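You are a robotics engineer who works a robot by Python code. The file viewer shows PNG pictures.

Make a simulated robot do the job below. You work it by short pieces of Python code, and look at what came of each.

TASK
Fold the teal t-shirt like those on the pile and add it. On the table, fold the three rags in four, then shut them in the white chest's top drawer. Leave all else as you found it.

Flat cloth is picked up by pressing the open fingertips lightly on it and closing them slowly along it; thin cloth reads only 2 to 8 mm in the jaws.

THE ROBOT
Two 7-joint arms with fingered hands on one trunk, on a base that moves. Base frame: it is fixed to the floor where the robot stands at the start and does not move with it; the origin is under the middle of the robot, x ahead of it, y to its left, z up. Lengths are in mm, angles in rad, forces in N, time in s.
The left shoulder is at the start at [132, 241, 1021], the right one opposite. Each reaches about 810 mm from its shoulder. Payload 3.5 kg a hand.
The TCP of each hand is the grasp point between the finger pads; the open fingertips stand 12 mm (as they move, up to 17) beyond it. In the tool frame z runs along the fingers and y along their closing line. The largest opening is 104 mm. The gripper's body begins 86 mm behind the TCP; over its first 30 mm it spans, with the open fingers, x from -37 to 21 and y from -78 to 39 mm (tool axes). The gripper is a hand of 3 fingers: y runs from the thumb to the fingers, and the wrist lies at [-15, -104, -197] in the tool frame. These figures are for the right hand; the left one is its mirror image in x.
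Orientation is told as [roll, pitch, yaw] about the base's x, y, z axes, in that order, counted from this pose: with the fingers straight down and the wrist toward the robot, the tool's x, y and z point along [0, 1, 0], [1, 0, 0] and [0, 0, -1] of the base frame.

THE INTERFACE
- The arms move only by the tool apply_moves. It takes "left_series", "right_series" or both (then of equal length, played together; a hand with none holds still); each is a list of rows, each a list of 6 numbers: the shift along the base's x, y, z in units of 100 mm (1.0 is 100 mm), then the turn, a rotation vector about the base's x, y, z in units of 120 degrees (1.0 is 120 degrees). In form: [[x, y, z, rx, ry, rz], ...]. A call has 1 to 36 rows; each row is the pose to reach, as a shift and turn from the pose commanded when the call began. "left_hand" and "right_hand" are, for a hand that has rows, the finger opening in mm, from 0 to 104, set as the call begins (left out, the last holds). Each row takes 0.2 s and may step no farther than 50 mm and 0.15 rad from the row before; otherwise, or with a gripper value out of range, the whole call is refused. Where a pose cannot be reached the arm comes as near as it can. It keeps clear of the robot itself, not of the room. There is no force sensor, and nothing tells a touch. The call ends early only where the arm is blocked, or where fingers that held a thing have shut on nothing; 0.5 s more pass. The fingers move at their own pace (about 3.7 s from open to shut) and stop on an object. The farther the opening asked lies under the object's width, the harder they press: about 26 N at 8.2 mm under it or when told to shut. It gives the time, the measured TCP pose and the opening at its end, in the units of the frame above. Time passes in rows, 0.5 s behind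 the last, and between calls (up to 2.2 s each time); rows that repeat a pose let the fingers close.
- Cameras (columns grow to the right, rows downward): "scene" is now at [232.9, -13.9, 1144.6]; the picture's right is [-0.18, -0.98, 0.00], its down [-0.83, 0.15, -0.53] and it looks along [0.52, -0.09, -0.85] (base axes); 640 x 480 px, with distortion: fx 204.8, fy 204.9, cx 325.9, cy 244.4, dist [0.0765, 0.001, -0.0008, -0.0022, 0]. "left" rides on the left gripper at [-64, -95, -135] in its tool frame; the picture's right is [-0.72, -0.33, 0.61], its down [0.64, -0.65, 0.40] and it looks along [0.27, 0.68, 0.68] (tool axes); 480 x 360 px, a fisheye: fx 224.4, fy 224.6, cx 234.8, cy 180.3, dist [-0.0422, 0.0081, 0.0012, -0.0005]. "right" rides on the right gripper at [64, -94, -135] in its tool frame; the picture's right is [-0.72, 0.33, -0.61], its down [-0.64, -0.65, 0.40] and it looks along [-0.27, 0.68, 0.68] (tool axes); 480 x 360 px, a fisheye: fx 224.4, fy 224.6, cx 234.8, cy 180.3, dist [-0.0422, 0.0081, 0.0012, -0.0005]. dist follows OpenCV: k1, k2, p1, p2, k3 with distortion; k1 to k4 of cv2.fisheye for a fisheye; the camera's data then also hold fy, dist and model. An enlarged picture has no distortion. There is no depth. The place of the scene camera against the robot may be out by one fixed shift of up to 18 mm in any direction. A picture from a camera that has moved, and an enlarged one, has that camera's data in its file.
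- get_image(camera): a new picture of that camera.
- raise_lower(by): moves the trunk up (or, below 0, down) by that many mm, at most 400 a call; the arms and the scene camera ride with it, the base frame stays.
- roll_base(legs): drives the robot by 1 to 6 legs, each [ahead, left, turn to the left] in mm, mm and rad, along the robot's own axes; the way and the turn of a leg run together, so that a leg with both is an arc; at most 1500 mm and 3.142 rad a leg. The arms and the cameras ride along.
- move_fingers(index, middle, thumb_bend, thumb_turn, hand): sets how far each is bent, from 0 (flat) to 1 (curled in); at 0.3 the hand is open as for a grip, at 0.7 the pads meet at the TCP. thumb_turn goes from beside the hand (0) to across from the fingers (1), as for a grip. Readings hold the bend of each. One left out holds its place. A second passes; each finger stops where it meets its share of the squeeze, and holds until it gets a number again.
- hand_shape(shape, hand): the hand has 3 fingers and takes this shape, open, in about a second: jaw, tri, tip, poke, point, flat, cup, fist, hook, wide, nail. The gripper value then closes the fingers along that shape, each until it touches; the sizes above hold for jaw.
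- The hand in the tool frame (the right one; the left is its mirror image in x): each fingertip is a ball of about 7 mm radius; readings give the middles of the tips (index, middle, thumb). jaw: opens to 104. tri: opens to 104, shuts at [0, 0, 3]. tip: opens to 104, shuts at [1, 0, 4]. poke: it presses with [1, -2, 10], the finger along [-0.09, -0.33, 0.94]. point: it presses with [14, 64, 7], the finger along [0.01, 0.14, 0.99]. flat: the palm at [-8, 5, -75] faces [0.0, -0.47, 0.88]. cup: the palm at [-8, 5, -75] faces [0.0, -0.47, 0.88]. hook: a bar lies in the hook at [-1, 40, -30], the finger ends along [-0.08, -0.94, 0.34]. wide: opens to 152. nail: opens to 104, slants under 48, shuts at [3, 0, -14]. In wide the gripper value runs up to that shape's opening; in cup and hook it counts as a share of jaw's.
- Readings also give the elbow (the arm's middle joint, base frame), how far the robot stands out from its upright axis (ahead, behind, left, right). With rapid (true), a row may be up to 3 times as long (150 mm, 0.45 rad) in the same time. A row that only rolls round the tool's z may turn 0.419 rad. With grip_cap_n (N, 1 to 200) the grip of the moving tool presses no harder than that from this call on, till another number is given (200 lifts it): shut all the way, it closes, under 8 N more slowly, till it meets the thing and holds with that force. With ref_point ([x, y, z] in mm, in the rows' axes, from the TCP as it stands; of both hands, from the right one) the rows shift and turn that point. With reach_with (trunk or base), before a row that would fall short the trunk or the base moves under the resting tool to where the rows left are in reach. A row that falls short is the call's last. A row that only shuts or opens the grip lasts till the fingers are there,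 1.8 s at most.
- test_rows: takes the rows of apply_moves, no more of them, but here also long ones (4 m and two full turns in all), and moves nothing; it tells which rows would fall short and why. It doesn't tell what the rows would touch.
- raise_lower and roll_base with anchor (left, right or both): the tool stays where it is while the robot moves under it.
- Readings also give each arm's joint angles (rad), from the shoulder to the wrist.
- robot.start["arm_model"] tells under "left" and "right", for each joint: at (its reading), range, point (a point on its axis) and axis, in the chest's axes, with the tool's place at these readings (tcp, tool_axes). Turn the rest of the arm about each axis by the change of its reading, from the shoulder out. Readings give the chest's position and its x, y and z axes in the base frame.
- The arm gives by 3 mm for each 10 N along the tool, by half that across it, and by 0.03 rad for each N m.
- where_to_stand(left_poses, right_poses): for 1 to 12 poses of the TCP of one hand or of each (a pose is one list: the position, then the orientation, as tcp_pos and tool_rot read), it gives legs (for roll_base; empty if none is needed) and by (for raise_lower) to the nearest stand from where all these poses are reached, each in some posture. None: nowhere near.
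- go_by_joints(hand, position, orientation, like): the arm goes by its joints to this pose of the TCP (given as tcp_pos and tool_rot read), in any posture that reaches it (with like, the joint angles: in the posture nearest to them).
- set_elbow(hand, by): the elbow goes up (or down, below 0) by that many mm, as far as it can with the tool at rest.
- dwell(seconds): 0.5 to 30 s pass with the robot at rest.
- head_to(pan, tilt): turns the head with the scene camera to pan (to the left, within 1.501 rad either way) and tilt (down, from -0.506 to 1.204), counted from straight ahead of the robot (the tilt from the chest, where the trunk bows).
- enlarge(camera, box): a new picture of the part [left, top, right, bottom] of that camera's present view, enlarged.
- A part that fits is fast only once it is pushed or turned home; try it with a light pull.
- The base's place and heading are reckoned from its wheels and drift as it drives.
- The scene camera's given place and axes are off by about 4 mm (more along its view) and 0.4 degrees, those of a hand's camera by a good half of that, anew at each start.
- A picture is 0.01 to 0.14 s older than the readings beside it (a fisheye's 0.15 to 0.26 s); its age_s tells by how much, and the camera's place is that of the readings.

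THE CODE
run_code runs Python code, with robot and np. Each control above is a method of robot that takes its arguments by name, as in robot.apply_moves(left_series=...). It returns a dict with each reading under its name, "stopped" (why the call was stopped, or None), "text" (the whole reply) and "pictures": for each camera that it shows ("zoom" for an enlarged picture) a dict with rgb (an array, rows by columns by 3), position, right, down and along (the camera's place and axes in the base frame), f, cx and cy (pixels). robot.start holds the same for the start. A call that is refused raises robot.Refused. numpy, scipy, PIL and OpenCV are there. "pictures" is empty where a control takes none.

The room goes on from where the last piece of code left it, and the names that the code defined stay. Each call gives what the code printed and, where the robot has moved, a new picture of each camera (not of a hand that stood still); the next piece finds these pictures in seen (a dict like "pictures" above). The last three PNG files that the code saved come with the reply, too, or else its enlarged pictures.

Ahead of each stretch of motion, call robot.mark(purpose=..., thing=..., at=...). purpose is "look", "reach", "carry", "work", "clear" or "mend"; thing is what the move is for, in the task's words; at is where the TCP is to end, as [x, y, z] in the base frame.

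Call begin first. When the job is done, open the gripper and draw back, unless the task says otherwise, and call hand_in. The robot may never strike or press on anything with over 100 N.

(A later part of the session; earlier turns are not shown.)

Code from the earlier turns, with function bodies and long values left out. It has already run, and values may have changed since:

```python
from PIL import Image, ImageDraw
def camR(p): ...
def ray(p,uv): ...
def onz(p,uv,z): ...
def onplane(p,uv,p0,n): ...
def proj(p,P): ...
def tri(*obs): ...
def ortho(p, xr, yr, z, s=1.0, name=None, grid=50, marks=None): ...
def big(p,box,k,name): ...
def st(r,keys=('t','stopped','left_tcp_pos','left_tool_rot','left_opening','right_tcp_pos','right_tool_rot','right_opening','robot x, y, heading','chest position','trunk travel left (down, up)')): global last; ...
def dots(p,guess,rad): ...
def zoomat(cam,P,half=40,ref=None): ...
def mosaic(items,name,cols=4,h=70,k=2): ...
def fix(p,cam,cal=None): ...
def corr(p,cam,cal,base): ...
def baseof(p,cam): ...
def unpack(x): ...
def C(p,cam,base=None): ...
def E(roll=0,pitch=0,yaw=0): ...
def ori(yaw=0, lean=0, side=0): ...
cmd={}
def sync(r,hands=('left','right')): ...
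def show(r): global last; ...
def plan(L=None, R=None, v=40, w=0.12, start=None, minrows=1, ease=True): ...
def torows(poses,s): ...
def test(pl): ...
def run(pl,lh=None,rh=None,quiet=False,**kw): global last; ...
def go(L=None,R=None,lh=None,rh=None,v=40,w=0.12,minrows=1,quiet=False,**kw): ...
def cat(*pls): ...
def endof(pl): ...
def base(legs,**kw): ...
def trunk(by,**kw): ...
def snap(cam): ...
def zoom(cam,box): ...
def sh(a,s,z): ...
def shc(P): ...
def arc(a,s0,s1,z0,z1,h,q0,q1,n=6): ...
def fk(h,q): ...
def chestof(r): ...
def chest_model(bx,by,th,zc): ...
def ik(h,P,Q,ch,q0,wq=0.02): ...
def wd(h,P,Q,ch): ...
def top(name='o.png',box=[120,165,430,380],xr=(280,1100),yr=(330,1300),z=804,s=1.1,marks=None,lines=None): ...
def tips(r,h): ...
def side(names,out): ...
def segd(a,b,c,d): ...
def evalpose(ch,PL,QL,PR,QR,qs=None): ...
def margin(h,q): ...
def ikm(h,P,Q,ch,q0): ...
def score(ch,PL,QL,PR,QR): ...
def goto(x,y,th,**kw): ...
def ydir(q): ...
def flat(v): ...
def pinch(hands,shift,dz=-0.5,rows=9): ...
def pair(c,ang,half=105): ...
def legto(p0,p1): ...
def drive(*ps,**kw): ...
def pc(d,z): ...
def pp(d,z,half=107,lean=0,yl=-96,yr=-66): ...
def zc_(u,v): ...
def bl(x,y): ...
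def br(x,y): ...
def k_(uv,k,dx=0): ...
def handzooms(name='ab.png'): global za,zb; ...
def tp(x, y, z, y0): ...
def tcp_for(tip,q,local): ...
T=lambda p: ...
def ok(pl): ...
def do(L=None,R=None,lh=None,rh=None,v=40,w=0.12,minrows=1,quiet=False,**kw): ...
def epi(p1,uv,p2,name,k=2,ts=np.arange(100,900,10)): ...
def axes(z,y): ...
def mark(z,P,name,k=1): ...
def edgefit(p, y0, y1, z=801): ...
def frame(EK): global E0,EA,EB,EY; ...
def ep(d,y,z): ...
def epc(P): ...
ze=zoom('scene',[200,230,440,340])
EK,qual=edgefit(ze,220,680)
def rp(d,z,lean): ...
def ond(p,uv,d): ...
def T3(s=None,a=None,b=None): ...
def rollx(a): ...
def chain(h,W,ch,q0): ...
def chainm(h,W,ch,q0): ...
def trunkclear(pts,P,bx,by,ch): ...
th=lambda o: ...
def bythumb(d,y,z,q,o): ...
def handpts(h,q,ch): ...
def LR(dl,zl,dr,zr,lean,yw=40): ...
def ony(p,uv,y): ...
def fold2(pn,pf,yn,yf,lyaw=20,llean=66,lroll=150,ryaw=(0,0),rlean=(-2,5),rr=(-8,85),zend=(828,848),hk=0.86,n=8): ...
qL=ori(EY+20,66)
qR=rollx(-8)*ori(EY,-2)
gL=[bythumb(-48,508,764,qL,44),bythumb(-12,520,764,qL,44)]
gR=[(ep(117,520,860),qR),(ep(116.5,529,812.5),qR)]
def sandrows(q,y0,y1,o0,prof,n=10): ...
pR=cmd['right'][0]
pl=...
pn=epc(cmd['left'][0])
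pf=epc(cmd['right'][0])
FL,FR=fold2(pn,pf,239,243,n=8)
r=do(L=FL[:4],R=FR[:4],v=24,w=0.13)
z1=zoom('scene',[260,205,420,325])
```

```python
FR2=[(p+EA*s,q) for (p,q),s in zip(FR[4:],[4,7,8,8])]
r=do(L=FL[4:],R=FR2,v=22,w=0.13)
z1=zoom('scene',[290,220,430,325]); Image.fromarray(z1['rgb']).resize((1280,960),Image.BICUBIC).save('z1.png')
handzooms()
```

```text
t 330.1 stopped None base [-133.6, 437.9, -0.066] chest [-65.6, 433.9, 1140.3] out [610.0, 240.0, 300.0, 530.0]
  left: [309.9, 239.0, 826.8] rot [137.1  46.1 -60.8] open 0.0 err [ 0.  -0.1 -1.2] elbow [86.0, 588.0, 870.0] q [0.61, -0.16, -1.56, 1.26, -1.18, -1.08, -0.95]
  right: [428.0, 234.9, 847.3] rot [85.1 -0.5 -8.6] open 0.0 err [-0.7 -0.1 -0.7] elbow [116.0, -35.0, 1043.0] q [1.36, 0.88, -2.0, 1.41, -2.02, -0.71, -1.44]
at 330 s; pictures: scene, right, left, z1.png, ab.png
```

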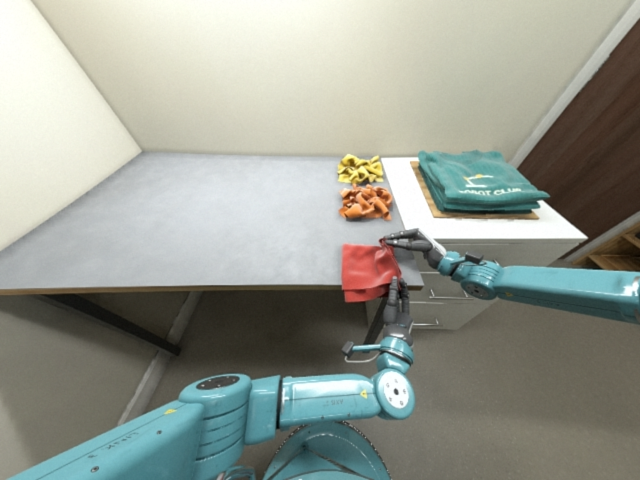

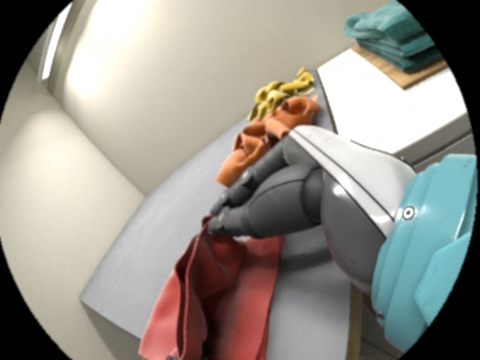

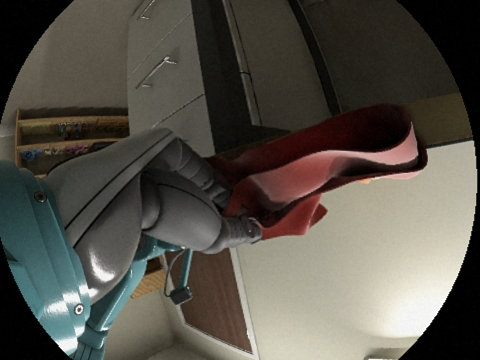

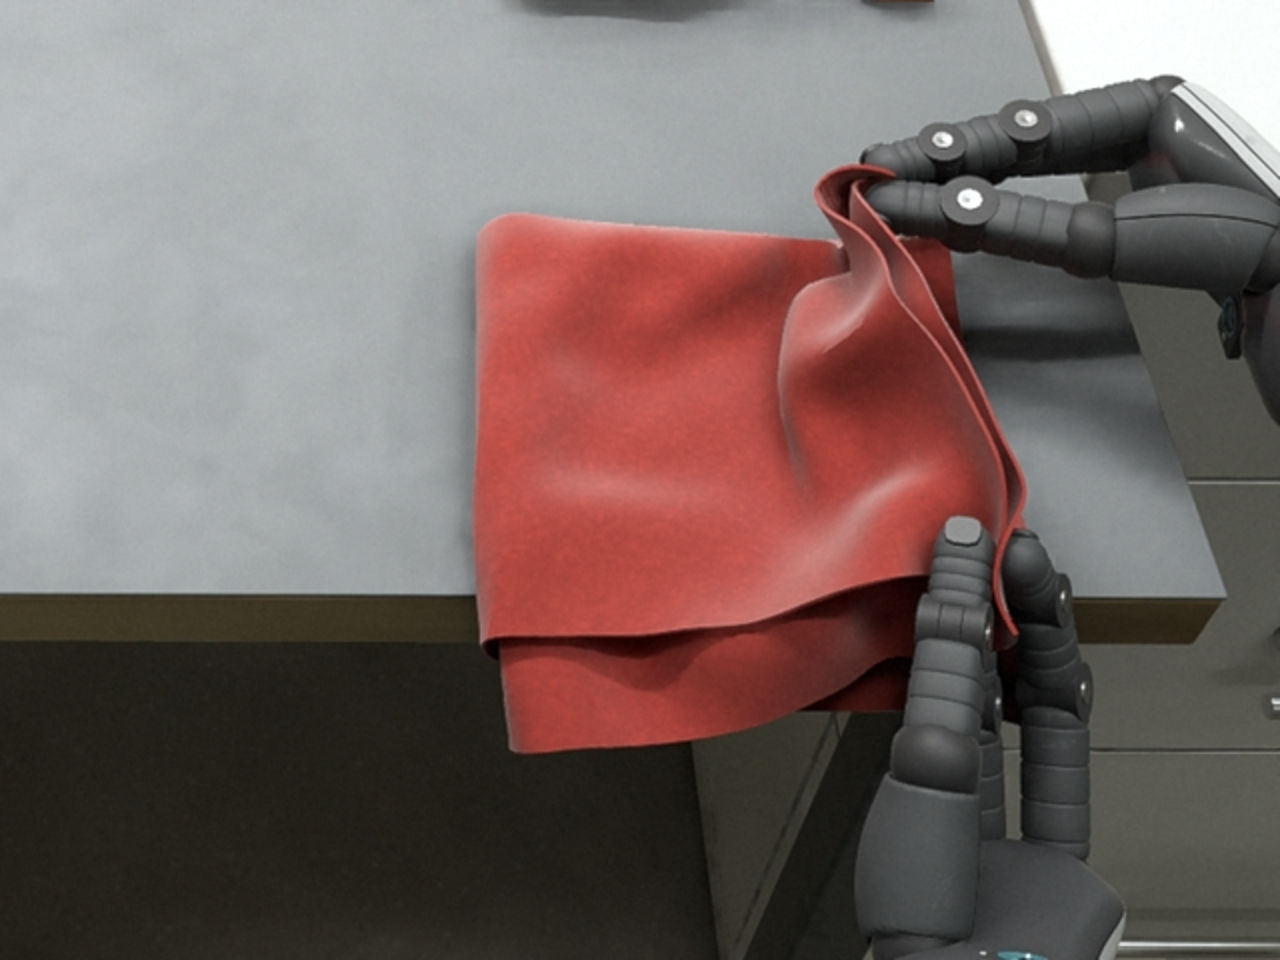

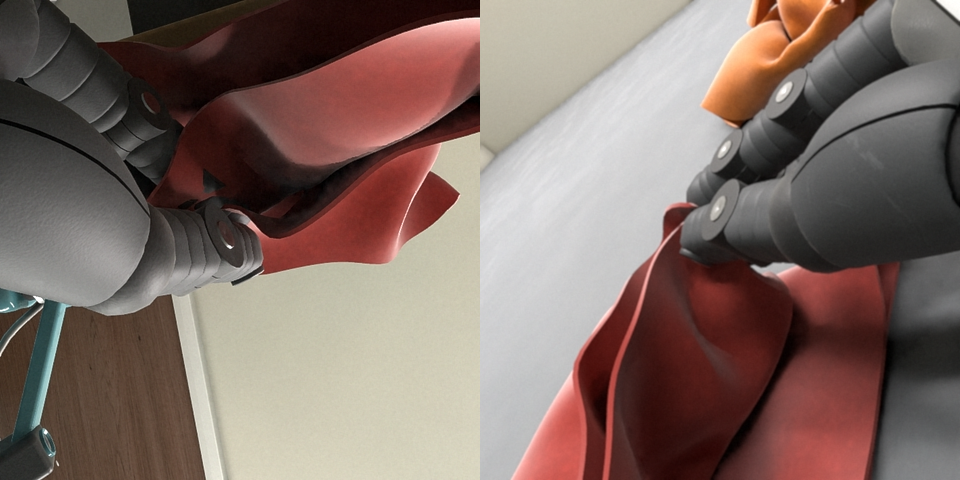

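```python
for uv,z in [((478,240),812),((478,590),812),((484,640),815),((512,750),795),((818,188),858),((1022,500),835),((1015,635),822),((950,240),810),((962,340),806),((1020,718),790)]: print(uv,epc(onz(z1,k_(uv,2),z)).round(0))
print([epc(t).round(1) for h in ('left','right') for t in tips(r,h)])
zc=zoom('scene',[390,200,520,300]); Image.fromarray(zc['rgb']).resize((1280,960),Image.BICUBIC).save('z2.png')
```

```text
(478, 240) [121. 369. 812.]
(478, 590) [ -6. 374. 812.]
(484, 640) [-23. 374. 815.]
(512, 750) [-44. 366. 795.]
(818, 188) [102. 272. 858.]
(1022, 500) [  9. 228. 835.]
(1015, 635) [-25. 234. 822.]
(950, 240) [123. 217. 810.]
(962, 340) [ 86. 221. 806.]
(1020, 718) [-32. 226. 790.]
[array([ -2.5, 242.8, 824.4]), array([-11.9, 232.2, 834.6]), array([ -9. , 246. , 834.6]), array([113.7, 248.3, 852.9]), array([110.2, 247. , 835.9]), array([102.5, 247.9, 848.2])]
at 330 s; pictures: z2.png
```

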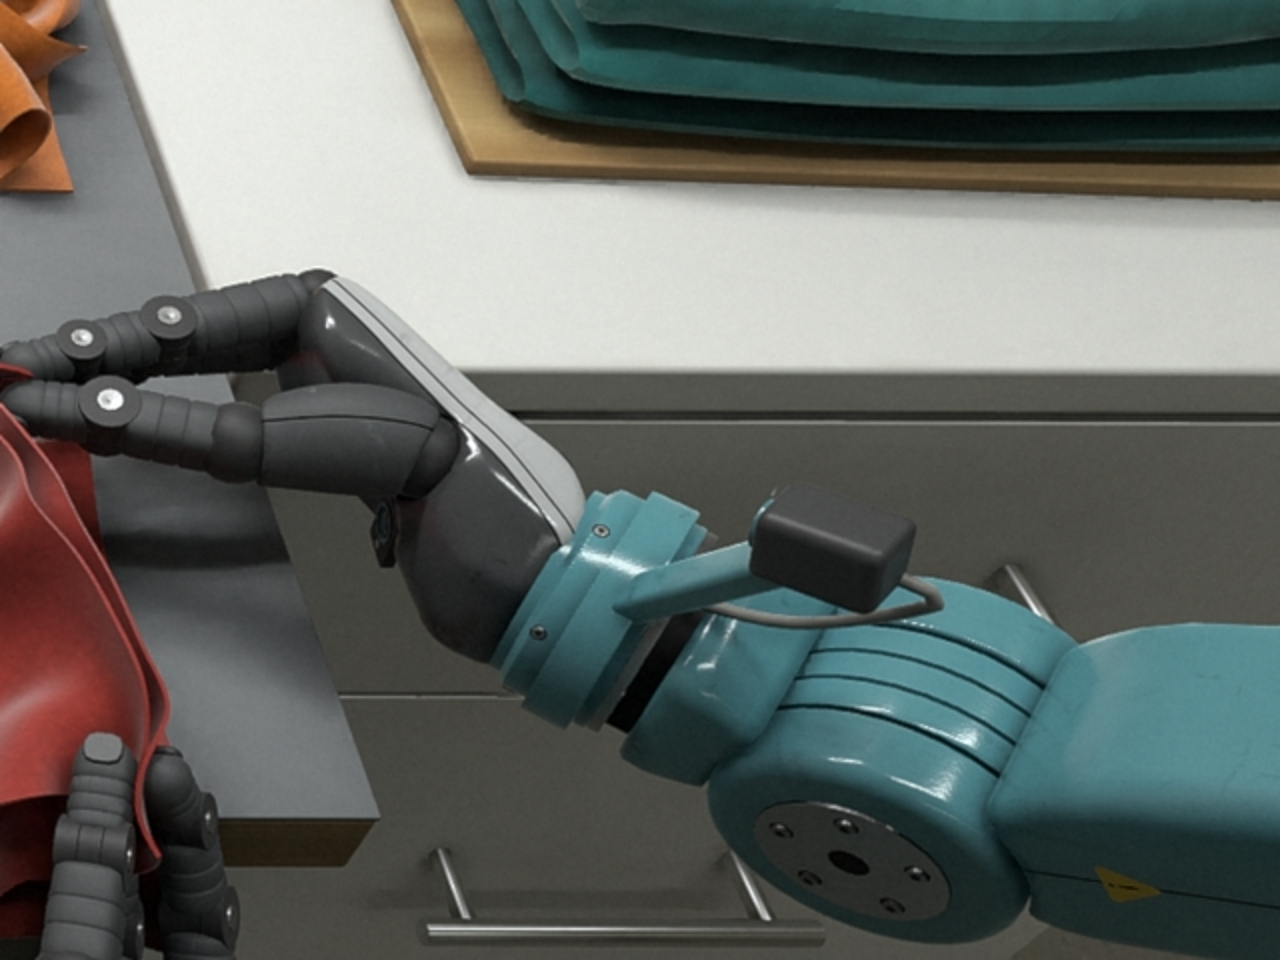

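```python
qL=cmd['left'][1]; qR=cmd['right'][1]
robot.mark(purpose='work',thing='red rag',at=[float(x) for x in ep(113,220,838)])
r=do(L=[(ep(-8,230,824),rollx(12)*qL)],R=[(ep(113,220,838),qR)],v=9,w=0.08,quiet=True)
z1=zoom('scene',[320,225,430,310]); Image.fromarray(z1['rgb']).resize((1280,960),Image.BICUBIC).save('z1.png')
handzooms()
```

```text
at 331 s; pictures: scene, right, left, z1.png, ab.png
```

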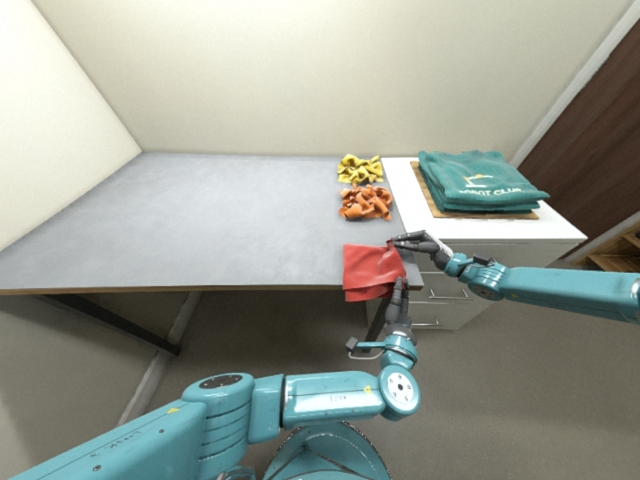

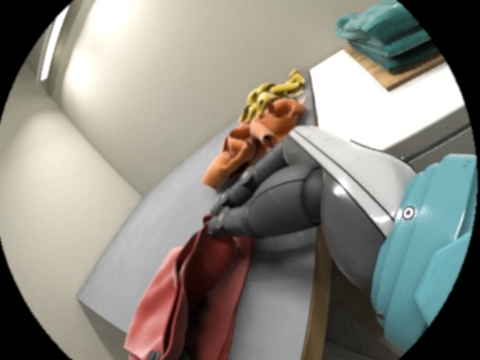

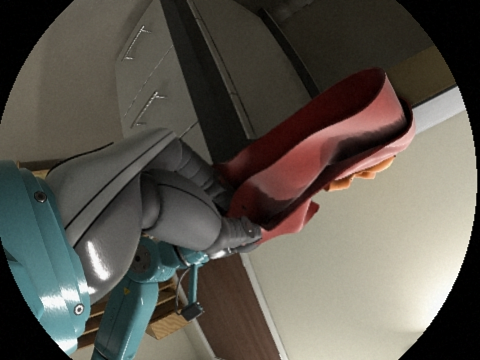

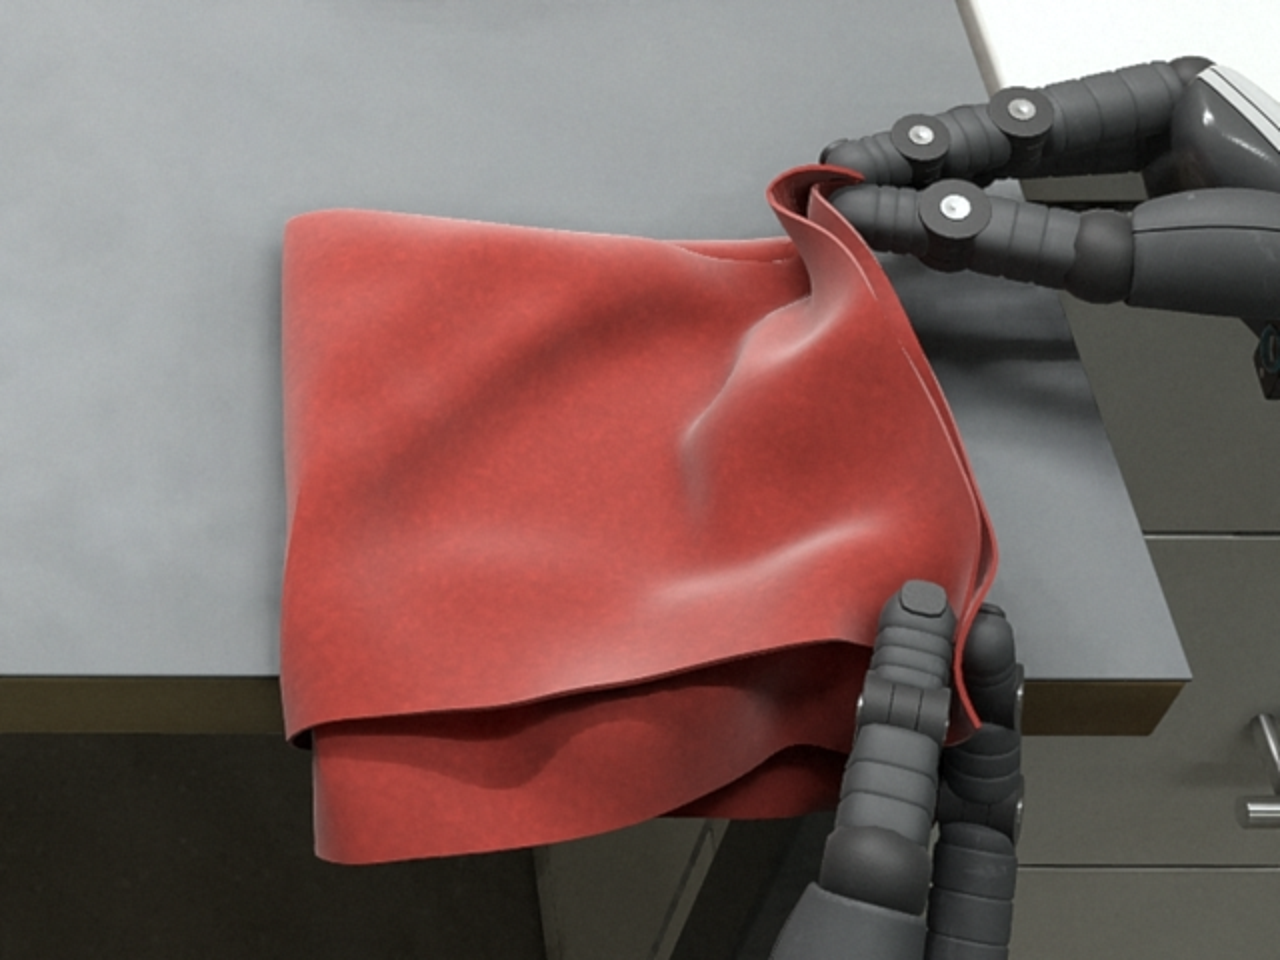

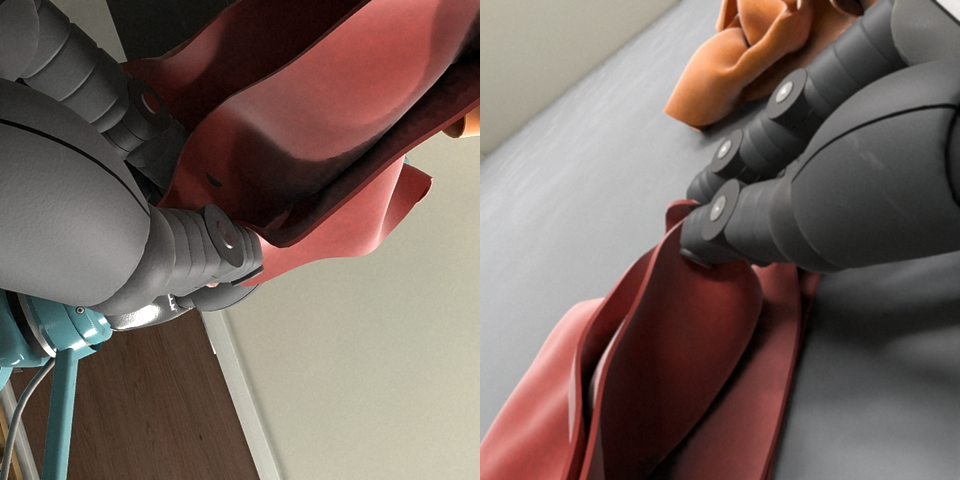

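```python
pL,qL=cmd['left']; pR,qR=cmd['right']
L=[(pL+[0,0,2],qL),(pL-EA*10+[0,0,3],qL),(ep(-58,236,836),rollx(-10)*qL)]
R=[(pR+[0,0,-1],qR),(pR-EB*8,qR),(ep(108,178,862),rollx(-10)*qR)]
robot.mark(purpose='clear',thing='red rag',at=[float(x) for x in R[-1][0]])
r=do(L=L,R=R,lh=22,rh=28,v=[0.5,6,20],w=0.13)
z1=zoom('scene',[320,225,430,310]); Image.fromarray(z1['rgb']).resize((1280,960),Image.BICUBIC).save('z1.png')
za=zoom('left',[220,60,440,280]); zb=zoom('right',[100,180,280,360]);Image.fromarray(za['rgb']).save('a.png');Image.fromarray(zb['rgb']).save('b.png');side(['a.png','b.png'],'ab.png')
```

```text
t 334.4 stopped None base [-133.6, 437.9, -0.066] chest [-65.6, 433.9, 1140.3] out [630.0, 240.0, 300.0, 560.0]
  left: [261.6, 238.7, 835.6] rot [138.8  48.  -59.4] open 22.7 err [ 0.5 -0.7 -0.4] elbow [62.0, 592.0, 860.0] q [0.53, -0.15, -1.6, 1.38, -1.19, -1.16, -1.08]
  right: [422.2, 170.2, 861.2] rot [75.2 -1.4 -8.7] open 30.4 err [-0.6 -0.1 -0.8] elbow [90.0, -64.0, 1083.0] q [1.53, 1.03, -2.11, 1.46, -2.21, -0.62, -1.32]
at 335 s; pictures: scene, right, left, z1.png, ab.png
```

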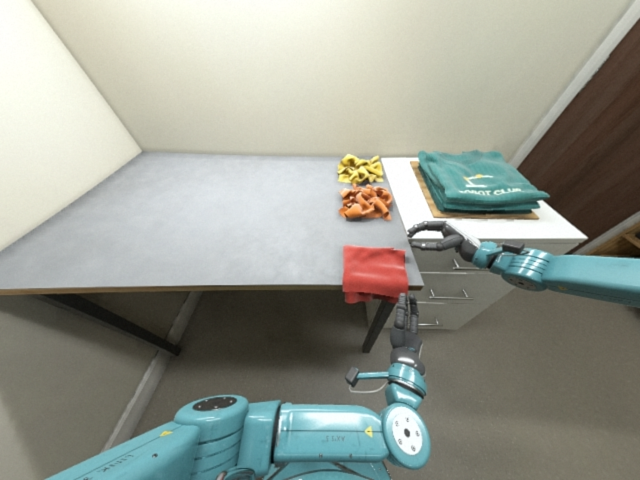

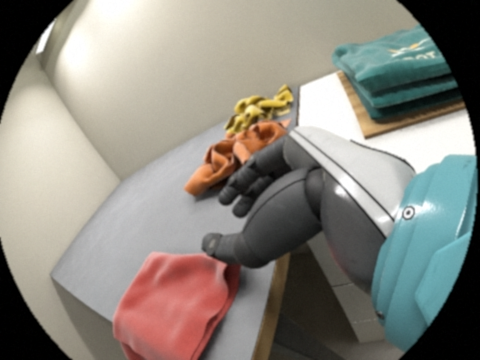

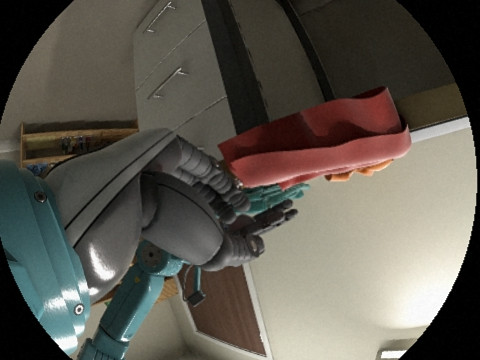

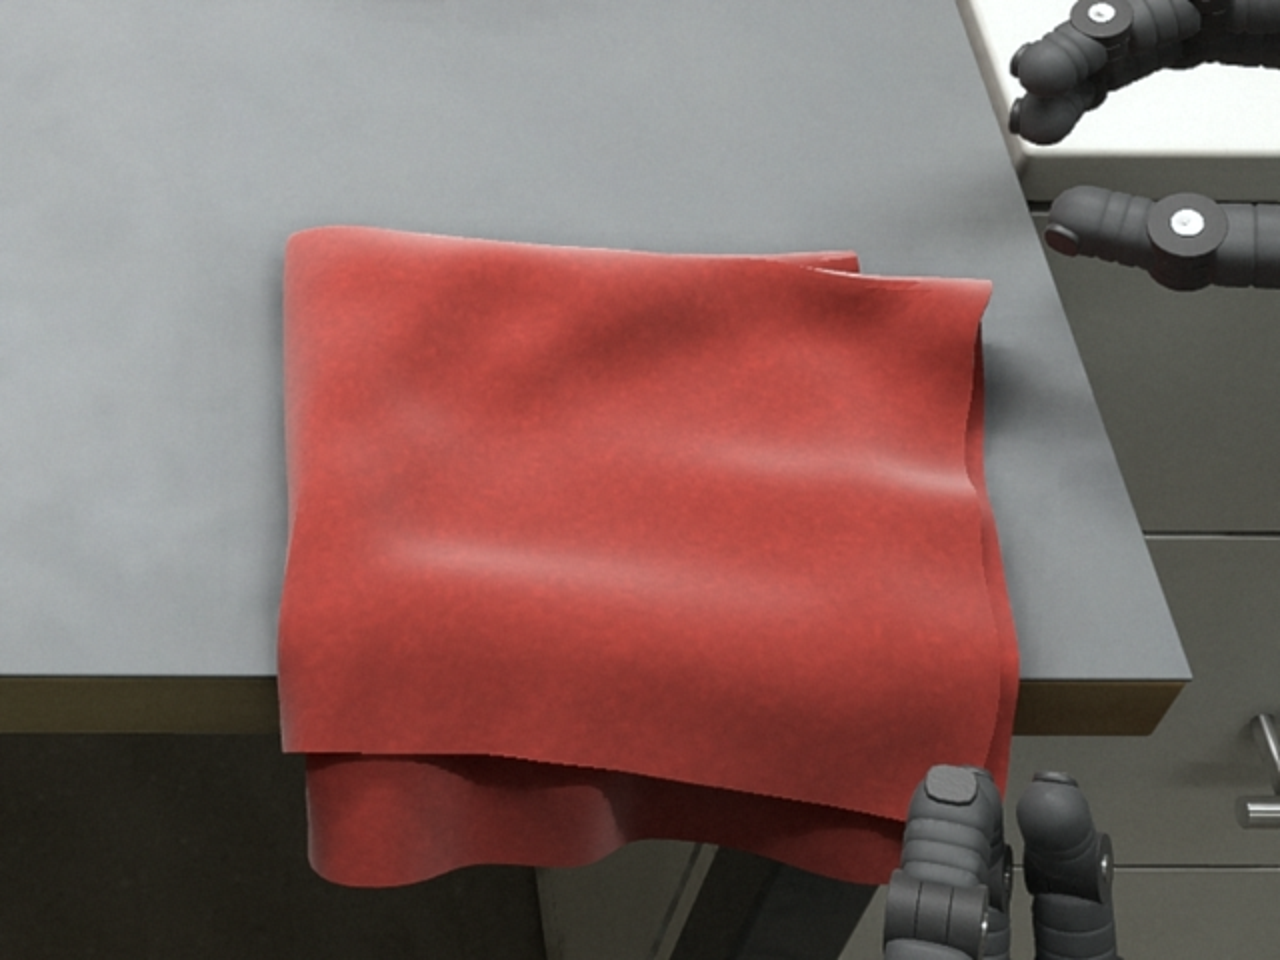

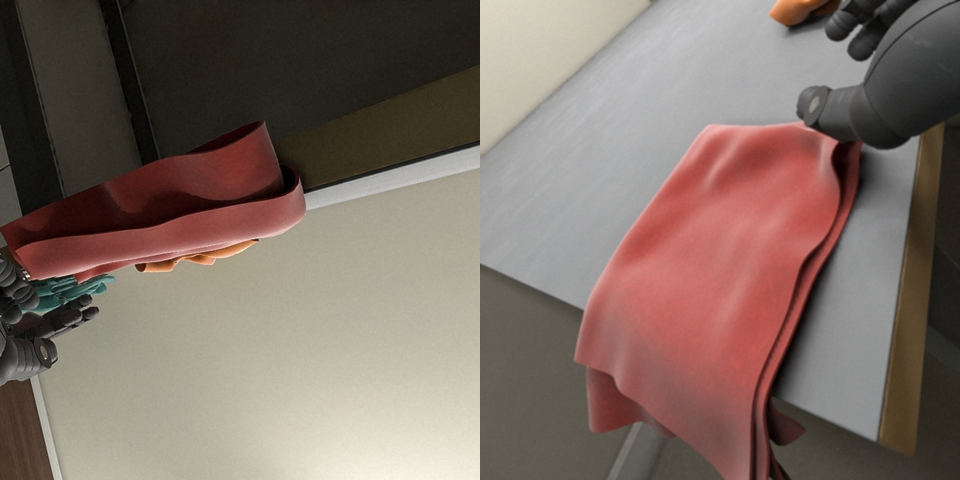

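```python
z1=zoom('scene',[330,178,402,228]); Image.fromarray(z1['rgb']).resize((1280,960),Image.BICUBIC).save('z1.png')
zb=zoom('right',[175,105,300,205]); Image.fromarray(zb['rgb']).resize((960,960),Image.BICUBIC).save('b.png')
zo=zoom('scene',[310,145,430,310]); ortho(zo,(260,1020),(130,420),810,1.5,'o.png')
```

```text
at 335 s; pictures: z1.png, b.png, o.png
```

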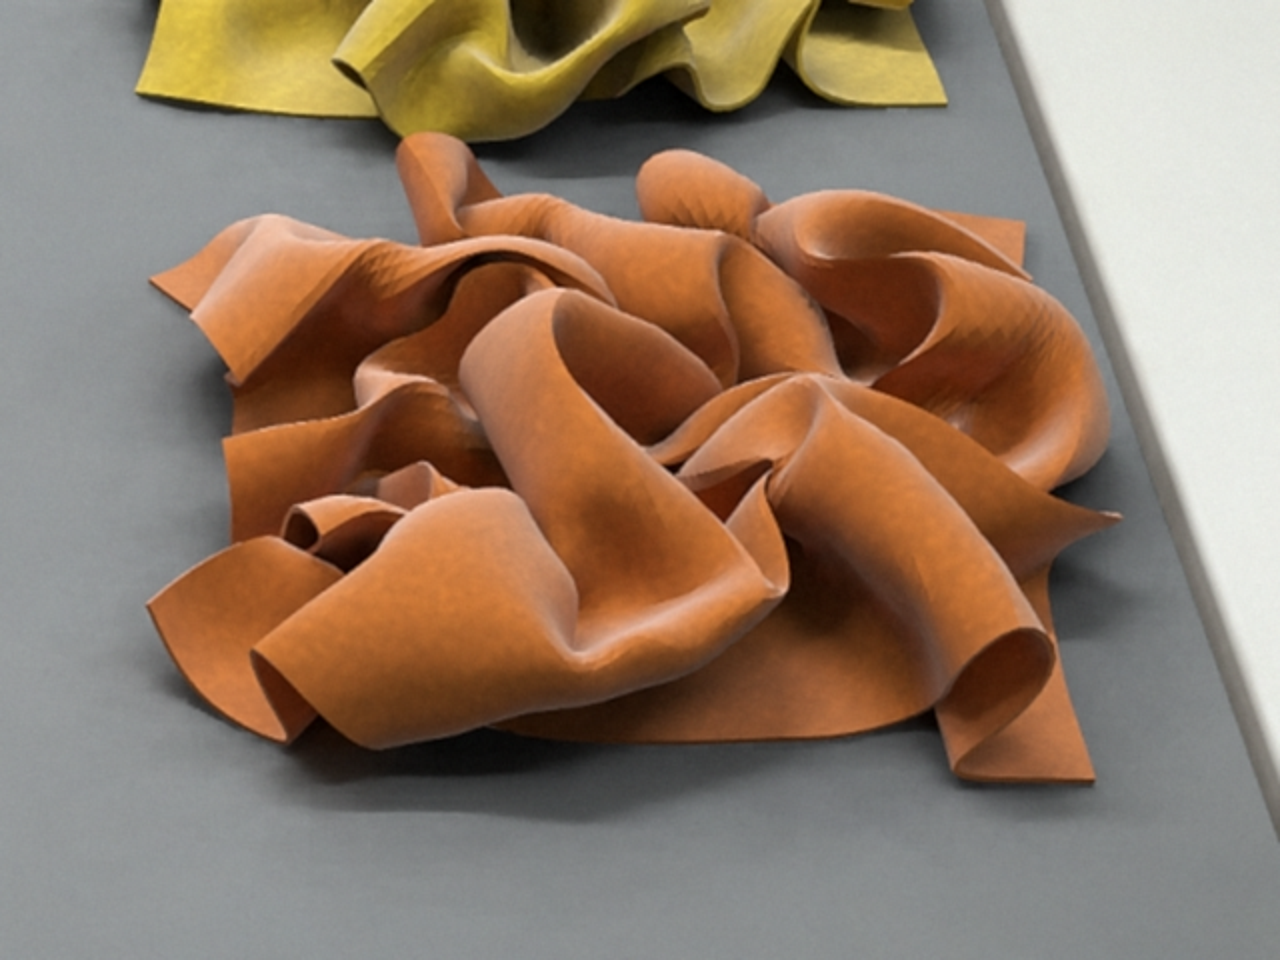

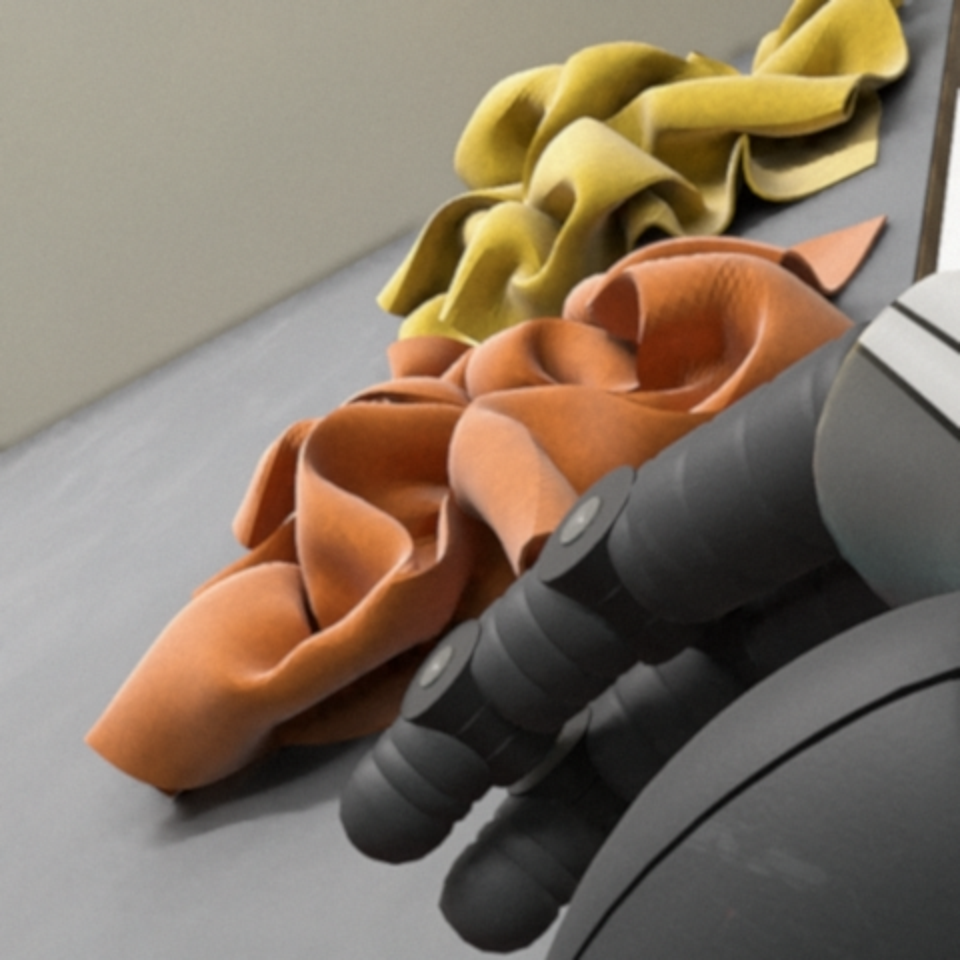

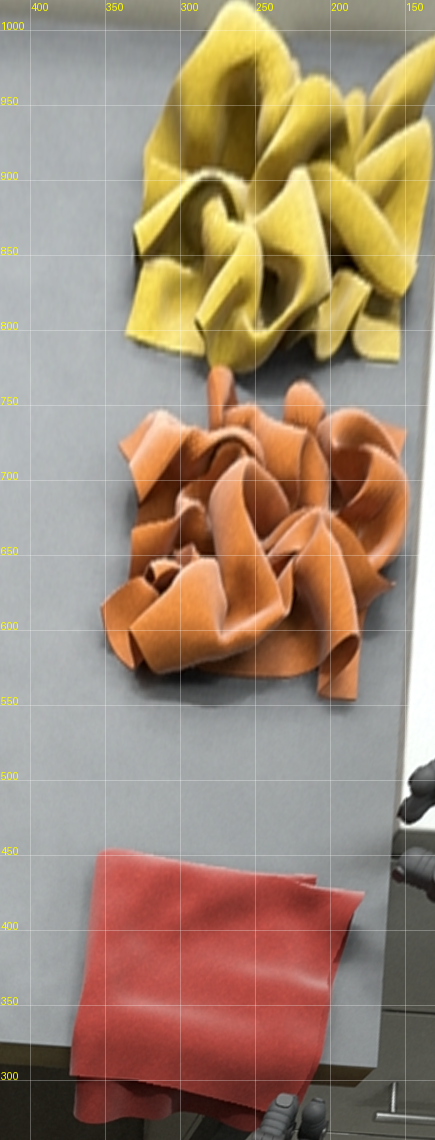

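```python
pL,qL=cmd['left']; pR,qR=cmd['right']
L=[(ep(-65,310,890),rollx(80)*ori(EY+8,66)),(ep(-20,410,930),rollx(15)*ori(EY-20,50)),(ep(70,440,905),ori(-65,25))]
R=[(ep(70,160,900),qR),(ep(20,140,925),qR),(ep(-20,130,930),qR)]
pl=plan(L,R,45,0.145); test(pl)
for bx in (0,30,60):
    ch=chest_model(bx,430,-0.066,1140); print(bx,round(wd('left',[600,345,818],ori(-65,25),ch)))
```

```text
23 rows: left hand would fall short: row 9, 10, 11, 12, 13, 14, 15, 16, 17, 18, 19, 20, 21, 22, 23 (row 9: the arm would meet the robot's body; short by 4.0 mm and 0.052 rad; another posture of the arm reaches the last pose; with reach_with the robot looks for a place from which the rows are in reach)
left fingertips at the last pose, as now bent (base frame): [[405.0, 415.0, 909.0], [421.0, 421.0, 909.0], [396.0, 448.0, 894.0]]
right fingertips at the last pose, as now bent (base frame): [[313.0, 133.0, 935.0], [313.0, 129.0, 918.0], [270.0, 137.0, 928.0]]
0 498
30 471
60 446
at 335 s; pictures: scene
```

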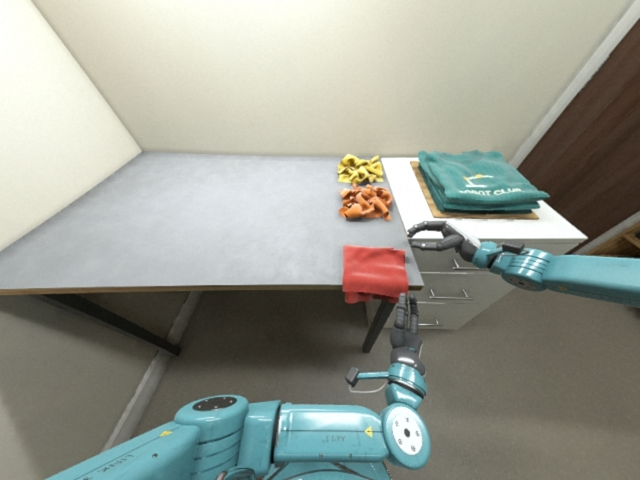

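```python
L=[(ep(-40,300,905),rollx(115)*ori(EY+8,66)),(ep(30,400,945),rollx(40)*ori(EY-15,56)),(ep(115,425,905),ori(-65,25))]
pl=plan(L,R,45,0.145); ok(pl)
robot.mark(purpose='reach',thing='orange rag',at=[600.,350.,818.])
r=run(pl,lh=36,rh=36)
r=drive((-40,432,-0.066))
ze=zoom('scene',[200,260,440,400]); Image.fromarray(ze['rgb']).save('z.png')
```

```text
Traceback (most recent call last):
  File "code157", line 2, in <module>
    pl=plan(L,R,45,0.145); ok(pl)
                           ~~^^^^
  File "code89", line 6, in ok
    raise RuntimeError('not run: '+t.split('fingertips at the last')[0])
RuntimeError: not run: left hand would fall short: row 6, 7, 8, 9, 10, 11, 12, 13, 14, 15, 16, 17, 18, 19, 20, 21 (row 6: the arm would meet the robot's body; short by 14.0 mm and 0.14 rad; another posture of the arm reaches the last pose; with reach_with the robot looks for a place from which the rows are in reach)
left
at 335 s; pictures: scene
```

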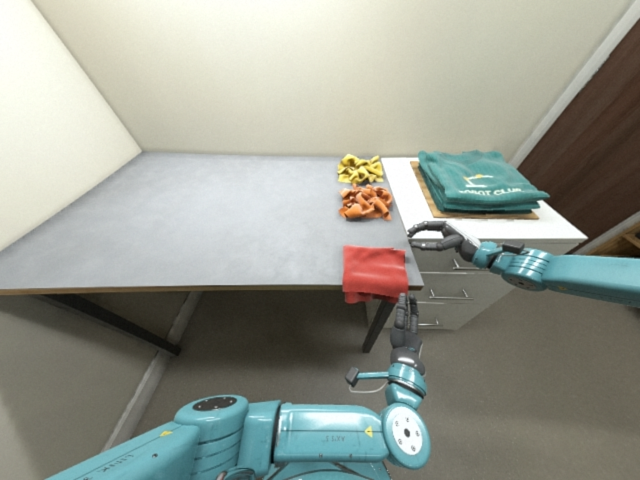

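```python
def tt(pl):
    N=len(next(iter(pl.values()))); idx=np.unique(np.linspace(0,N-1,min(N,36)).round().astype(int))
    t=robot.test_rows(**{h+'_series':torows([pl[h][i] for i in idx],cmd[h]) for h in pl})['text']; print(N,t.split('fingertips at the last')[0].replace('\n',' ')[:330]); return 'every row is in reach' in t
cands={'a':[(ep(-30,270,905),rollx(140)*ori(EY+20,66)),(ep(50,380,950),rollx(60)*ori(EY+0,60)),(ep(115,425,905),ori(-65,25))],
'b':[(ep(-20,300,915),rollx(125)*ori(EY+20,66)),(ep(40,440,940),rollx(45)*ori(EY+10,60)),(ep(115,425,905),ori(-65,25))],
'c':[(ep(-30,340,880),rollx(110)*ori(EY+20,66)),(ep(30,450,900),rollx(35)*ori(EY+5,55)),(ep(115,425,905),ori(-65,25))]}
for k,L in cands.items(): print(k,end=' '); tt(plan(L,R,45,0.145))
```

```text
a 23 every row is in reach left 
b 23 every row is in reach left 
c 24 every row is in reach left
at 335 s; pictures: scene
```

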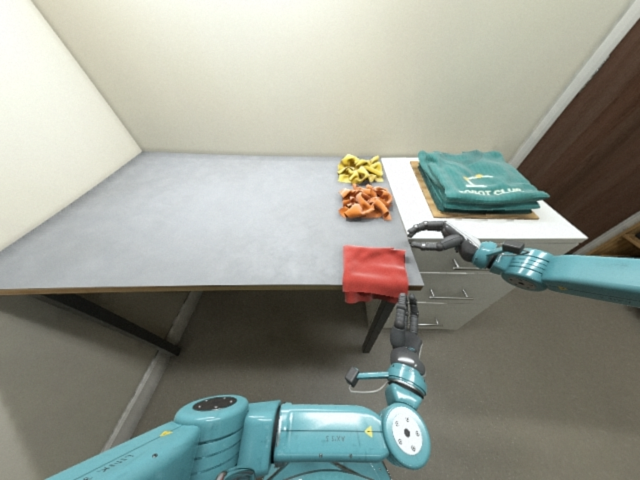

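```python
pl=plan(cands['a'],R,45,0.145)
robot.mark(purpose='reach',thing='orange rag',at=[600.,350.,818.])
r=run(pl,lh=36,rh=36)
r=drive((-40,432,-0.066))
ze=zoom('scene',[150,260,400,400]); Image.fromarray(ze['rgb']).save('z.png')
EK2,m=edgefit(ze,420,760); print(EK,EK2,m)
```

```text
t 340.0 stopped None base [-133.6, 437.9, -0.066] chest [-65.6, 434.0, 1140.2] out [620.0, 240.0, 400.0, 600.0]
  left: [446.4, 415.8, 904.7] rot [ -0.1 -25.2 -65. ] open 34.2 err [-0.1 -0.4 -0.3] elbow [181.0, 743.0, 931.0] q [0.9, 0.33, -0.59, 1.65, 1.11, -1.03, -0.42]
  right: [291.2, 130.9, 929.4] rot [75.2 -1.4 -8.6] open 37.4 err [-0.6 -0.2 -0.6] elbow [-65.0, -110.0, 1120.0] q [1.76, 1.6, -2.2, 1.98, -2.64, -0.5, -1.1]
t 341.3 stopped None base [-39.9, 433.7, -0.059] chest [26.6, 427.7, 1140.1] out [620.0, 240.0, 400.0, 600.0]
  left: [538.5, 409.0, 904.1] rot [ -0.1 -25.2 -64.8] open 34.2 err [0. 0. 0.] elbow [272.0, 736.0, 931.0] q [0.9, 0.33, -0.59, 1.65, 1.1, -1.03, -0.41]
  right: [383.7, 125.0, 928.9] rot [75.2 -1.4 -8.6] open 37.4 err [0. 0. 0.] elbow [28.0, -116.0, 1120.0] q [1.76, 1.6, -2.2, 1.98, -2.64, -0.5, -1.1]
[  0.1 302.9] [  0.1 302.7] 1.0
at 341 s; pictures: scene, right, left, z.png
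```

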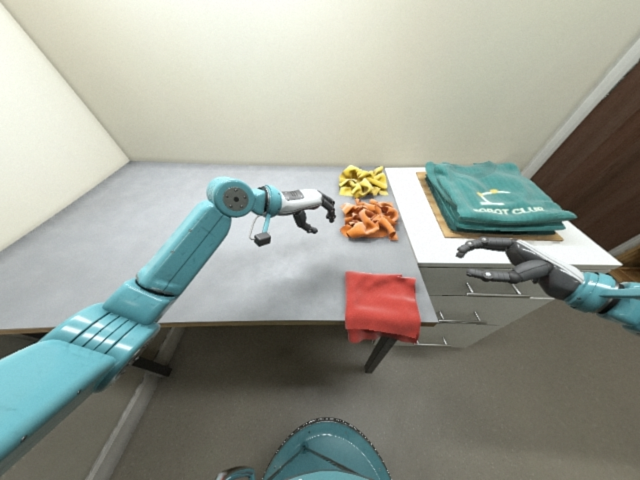

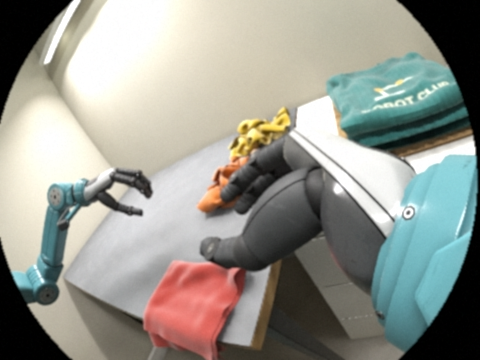

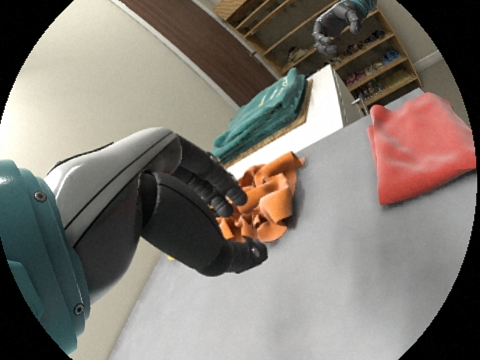

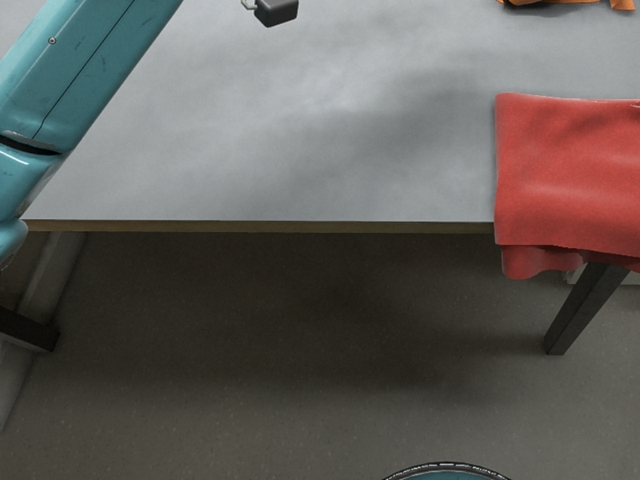

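```python
np.set_printoptions(precision=3,suppress=True); print(EK,EK2); np.set_printoptions(precision=1,suppress=True)
EK=EK2; frame(EK)
z2=zoom('scene',[335,208,383,244]); Image.fromarray(z2['rgb']).resize((1280,960),Image.BICUBIC).save('z2.png')
za=zoom('left',[230,170,310,250]); Image.fromarray(za['rgb']).resize((960,960),Image.BICUBIC).save('a.png')
```

```text
[  0.068 302.92 ] [  0.069 302.746]
at 341 s; pictures: z2.png, a.png
```

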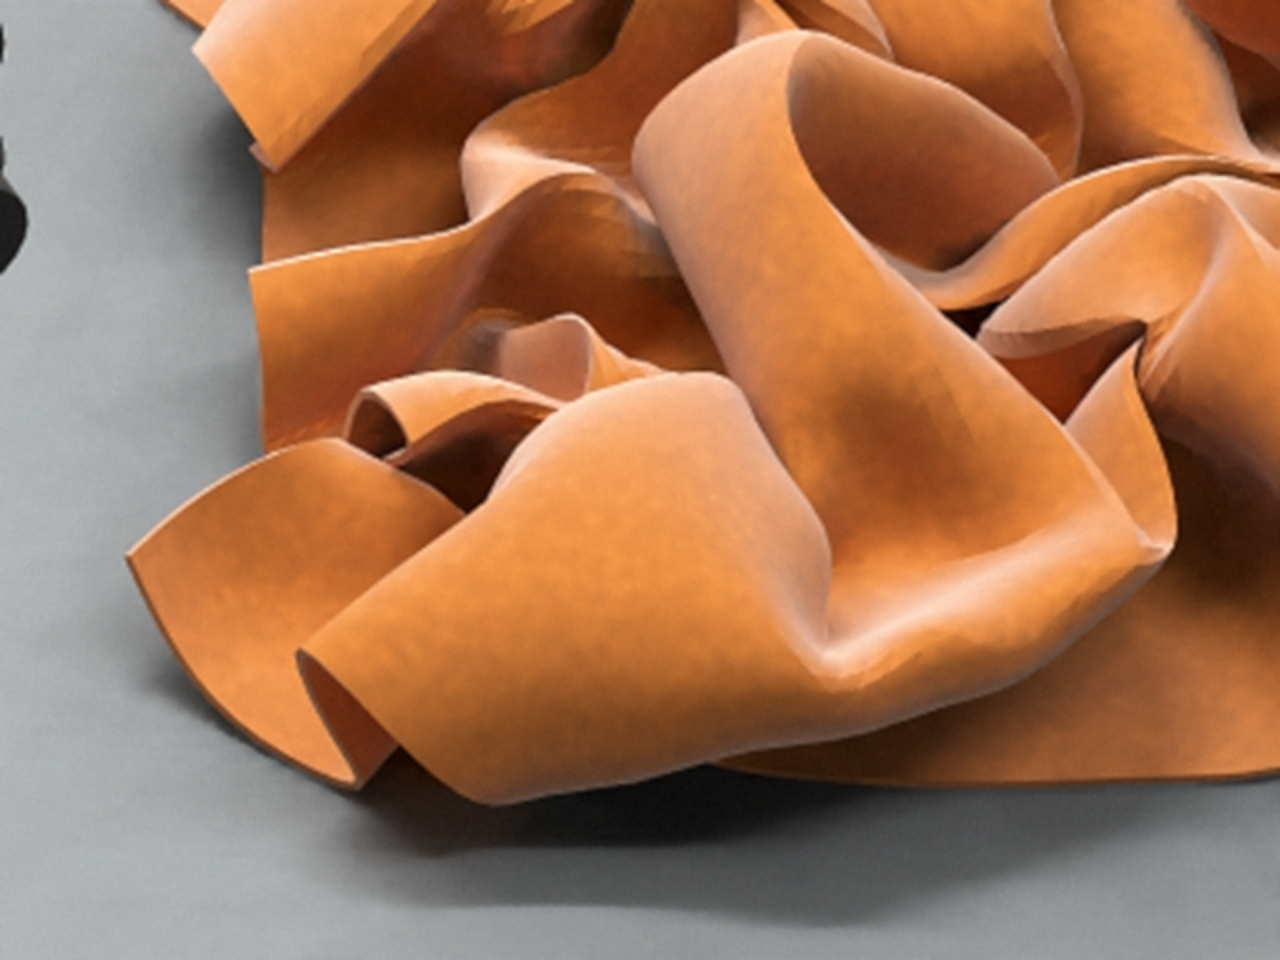

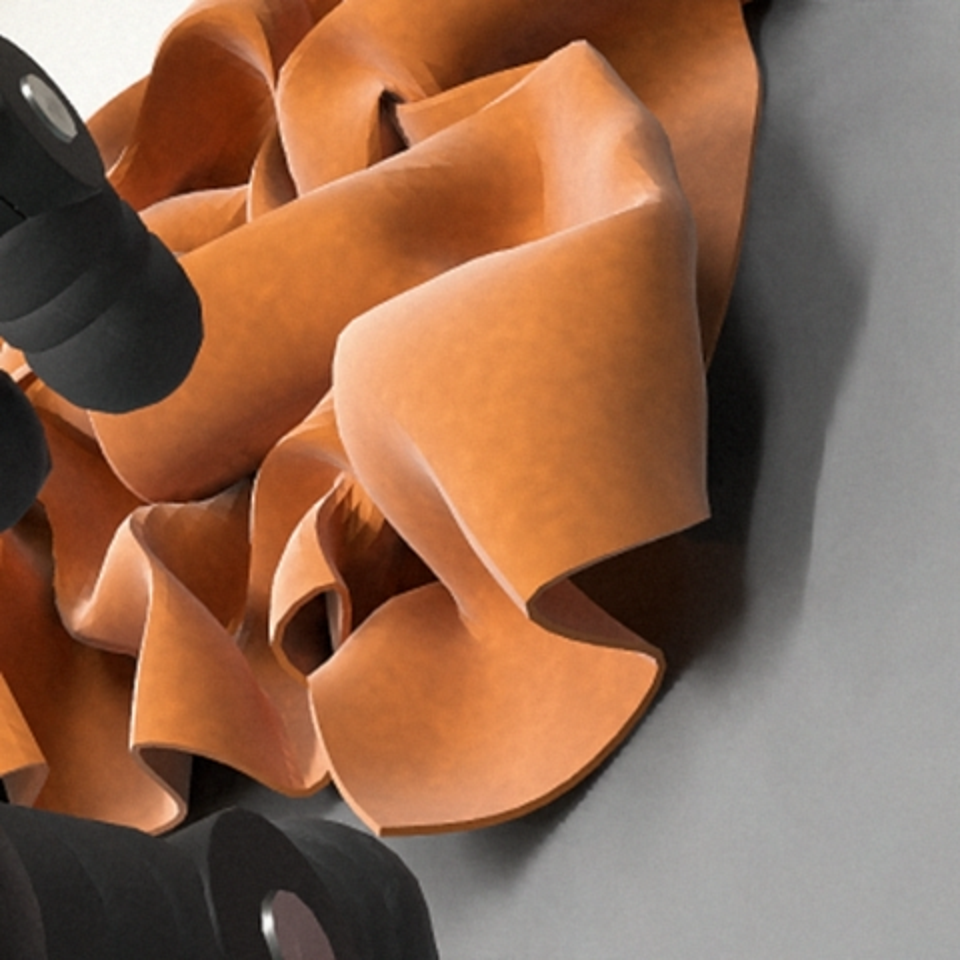

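```python
def T3(s=None,a=None,b=None,k=2):
    o=[]
    if s: o.append((z2,k_(s,2)))
    if a: o.append((za,k_(a,k)))
    if b: o.append((zb,k_(b,k)))
    X,res=tri(*o); print(X.round(1),res.round(1)); return X
def epi(p1,uv1,p2,uv2s):
    # the point on the polyline uv2s of picture p2 that meets the ray of uv1 in p1
    U=np.array(uv2s,float); t=np.linspace(0,len(U)-1,200); UU=np.c_[np.interp(t,range(len(U)),U[:,0]),np.interp(t,range(len(U)),U[:,1])]
    best=min((tri((p1,k_(uv1,2)),(p2,k_(u,2))) for u in UU),key=lambda x:x[1].sum()); print(uv1,best[0].round(1),best[1].round(1)); return best[0]
T3((128,557),(382,835)); T3((357,790),(665,665)); T3((300,652),(527,612)); T3((490,806),(709,515)); T3((330,440),(310,682))
ne=[(382,835),(460,830),(545,803),(610,752),(665,675)]
for uv in [(165,628),(220,700),(290,755)]: epi(z2,uv,za,ne)
for uv in [(190,500),(265,455)]: epi(z2,uv,za,[(382,835),(335,778),(312,710),(310,682)])
T3((410,470),(385,600))
```

```text
[609.1 352.5 814.6] [0.5 0.5]
[581.9 328.  801.9] [0.4 0.4]
[583.1 336.1 824.1] [0.4 0.4]
[571.9 314.6 809.1] [0.3 0.3]
[626.3 326.3 815.9] [0.4 0.4]
(165, 628) [605.2 348.2 807.2] [0. 0.]
(220, 700) [599.6 341.9 800.3] [0. 0.]
(290, 755) [593.7 334.  796.4] [0. 0.]
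(190, 500) [614.3 344.8 819.2] [0. 0.]
(265, 455) [615.2 336.2 824.9] [0.1 0.1]
[615.9 318.1 818.2] [2. 2.]
at 341 s; pictures: none, as the robot has not moved
```

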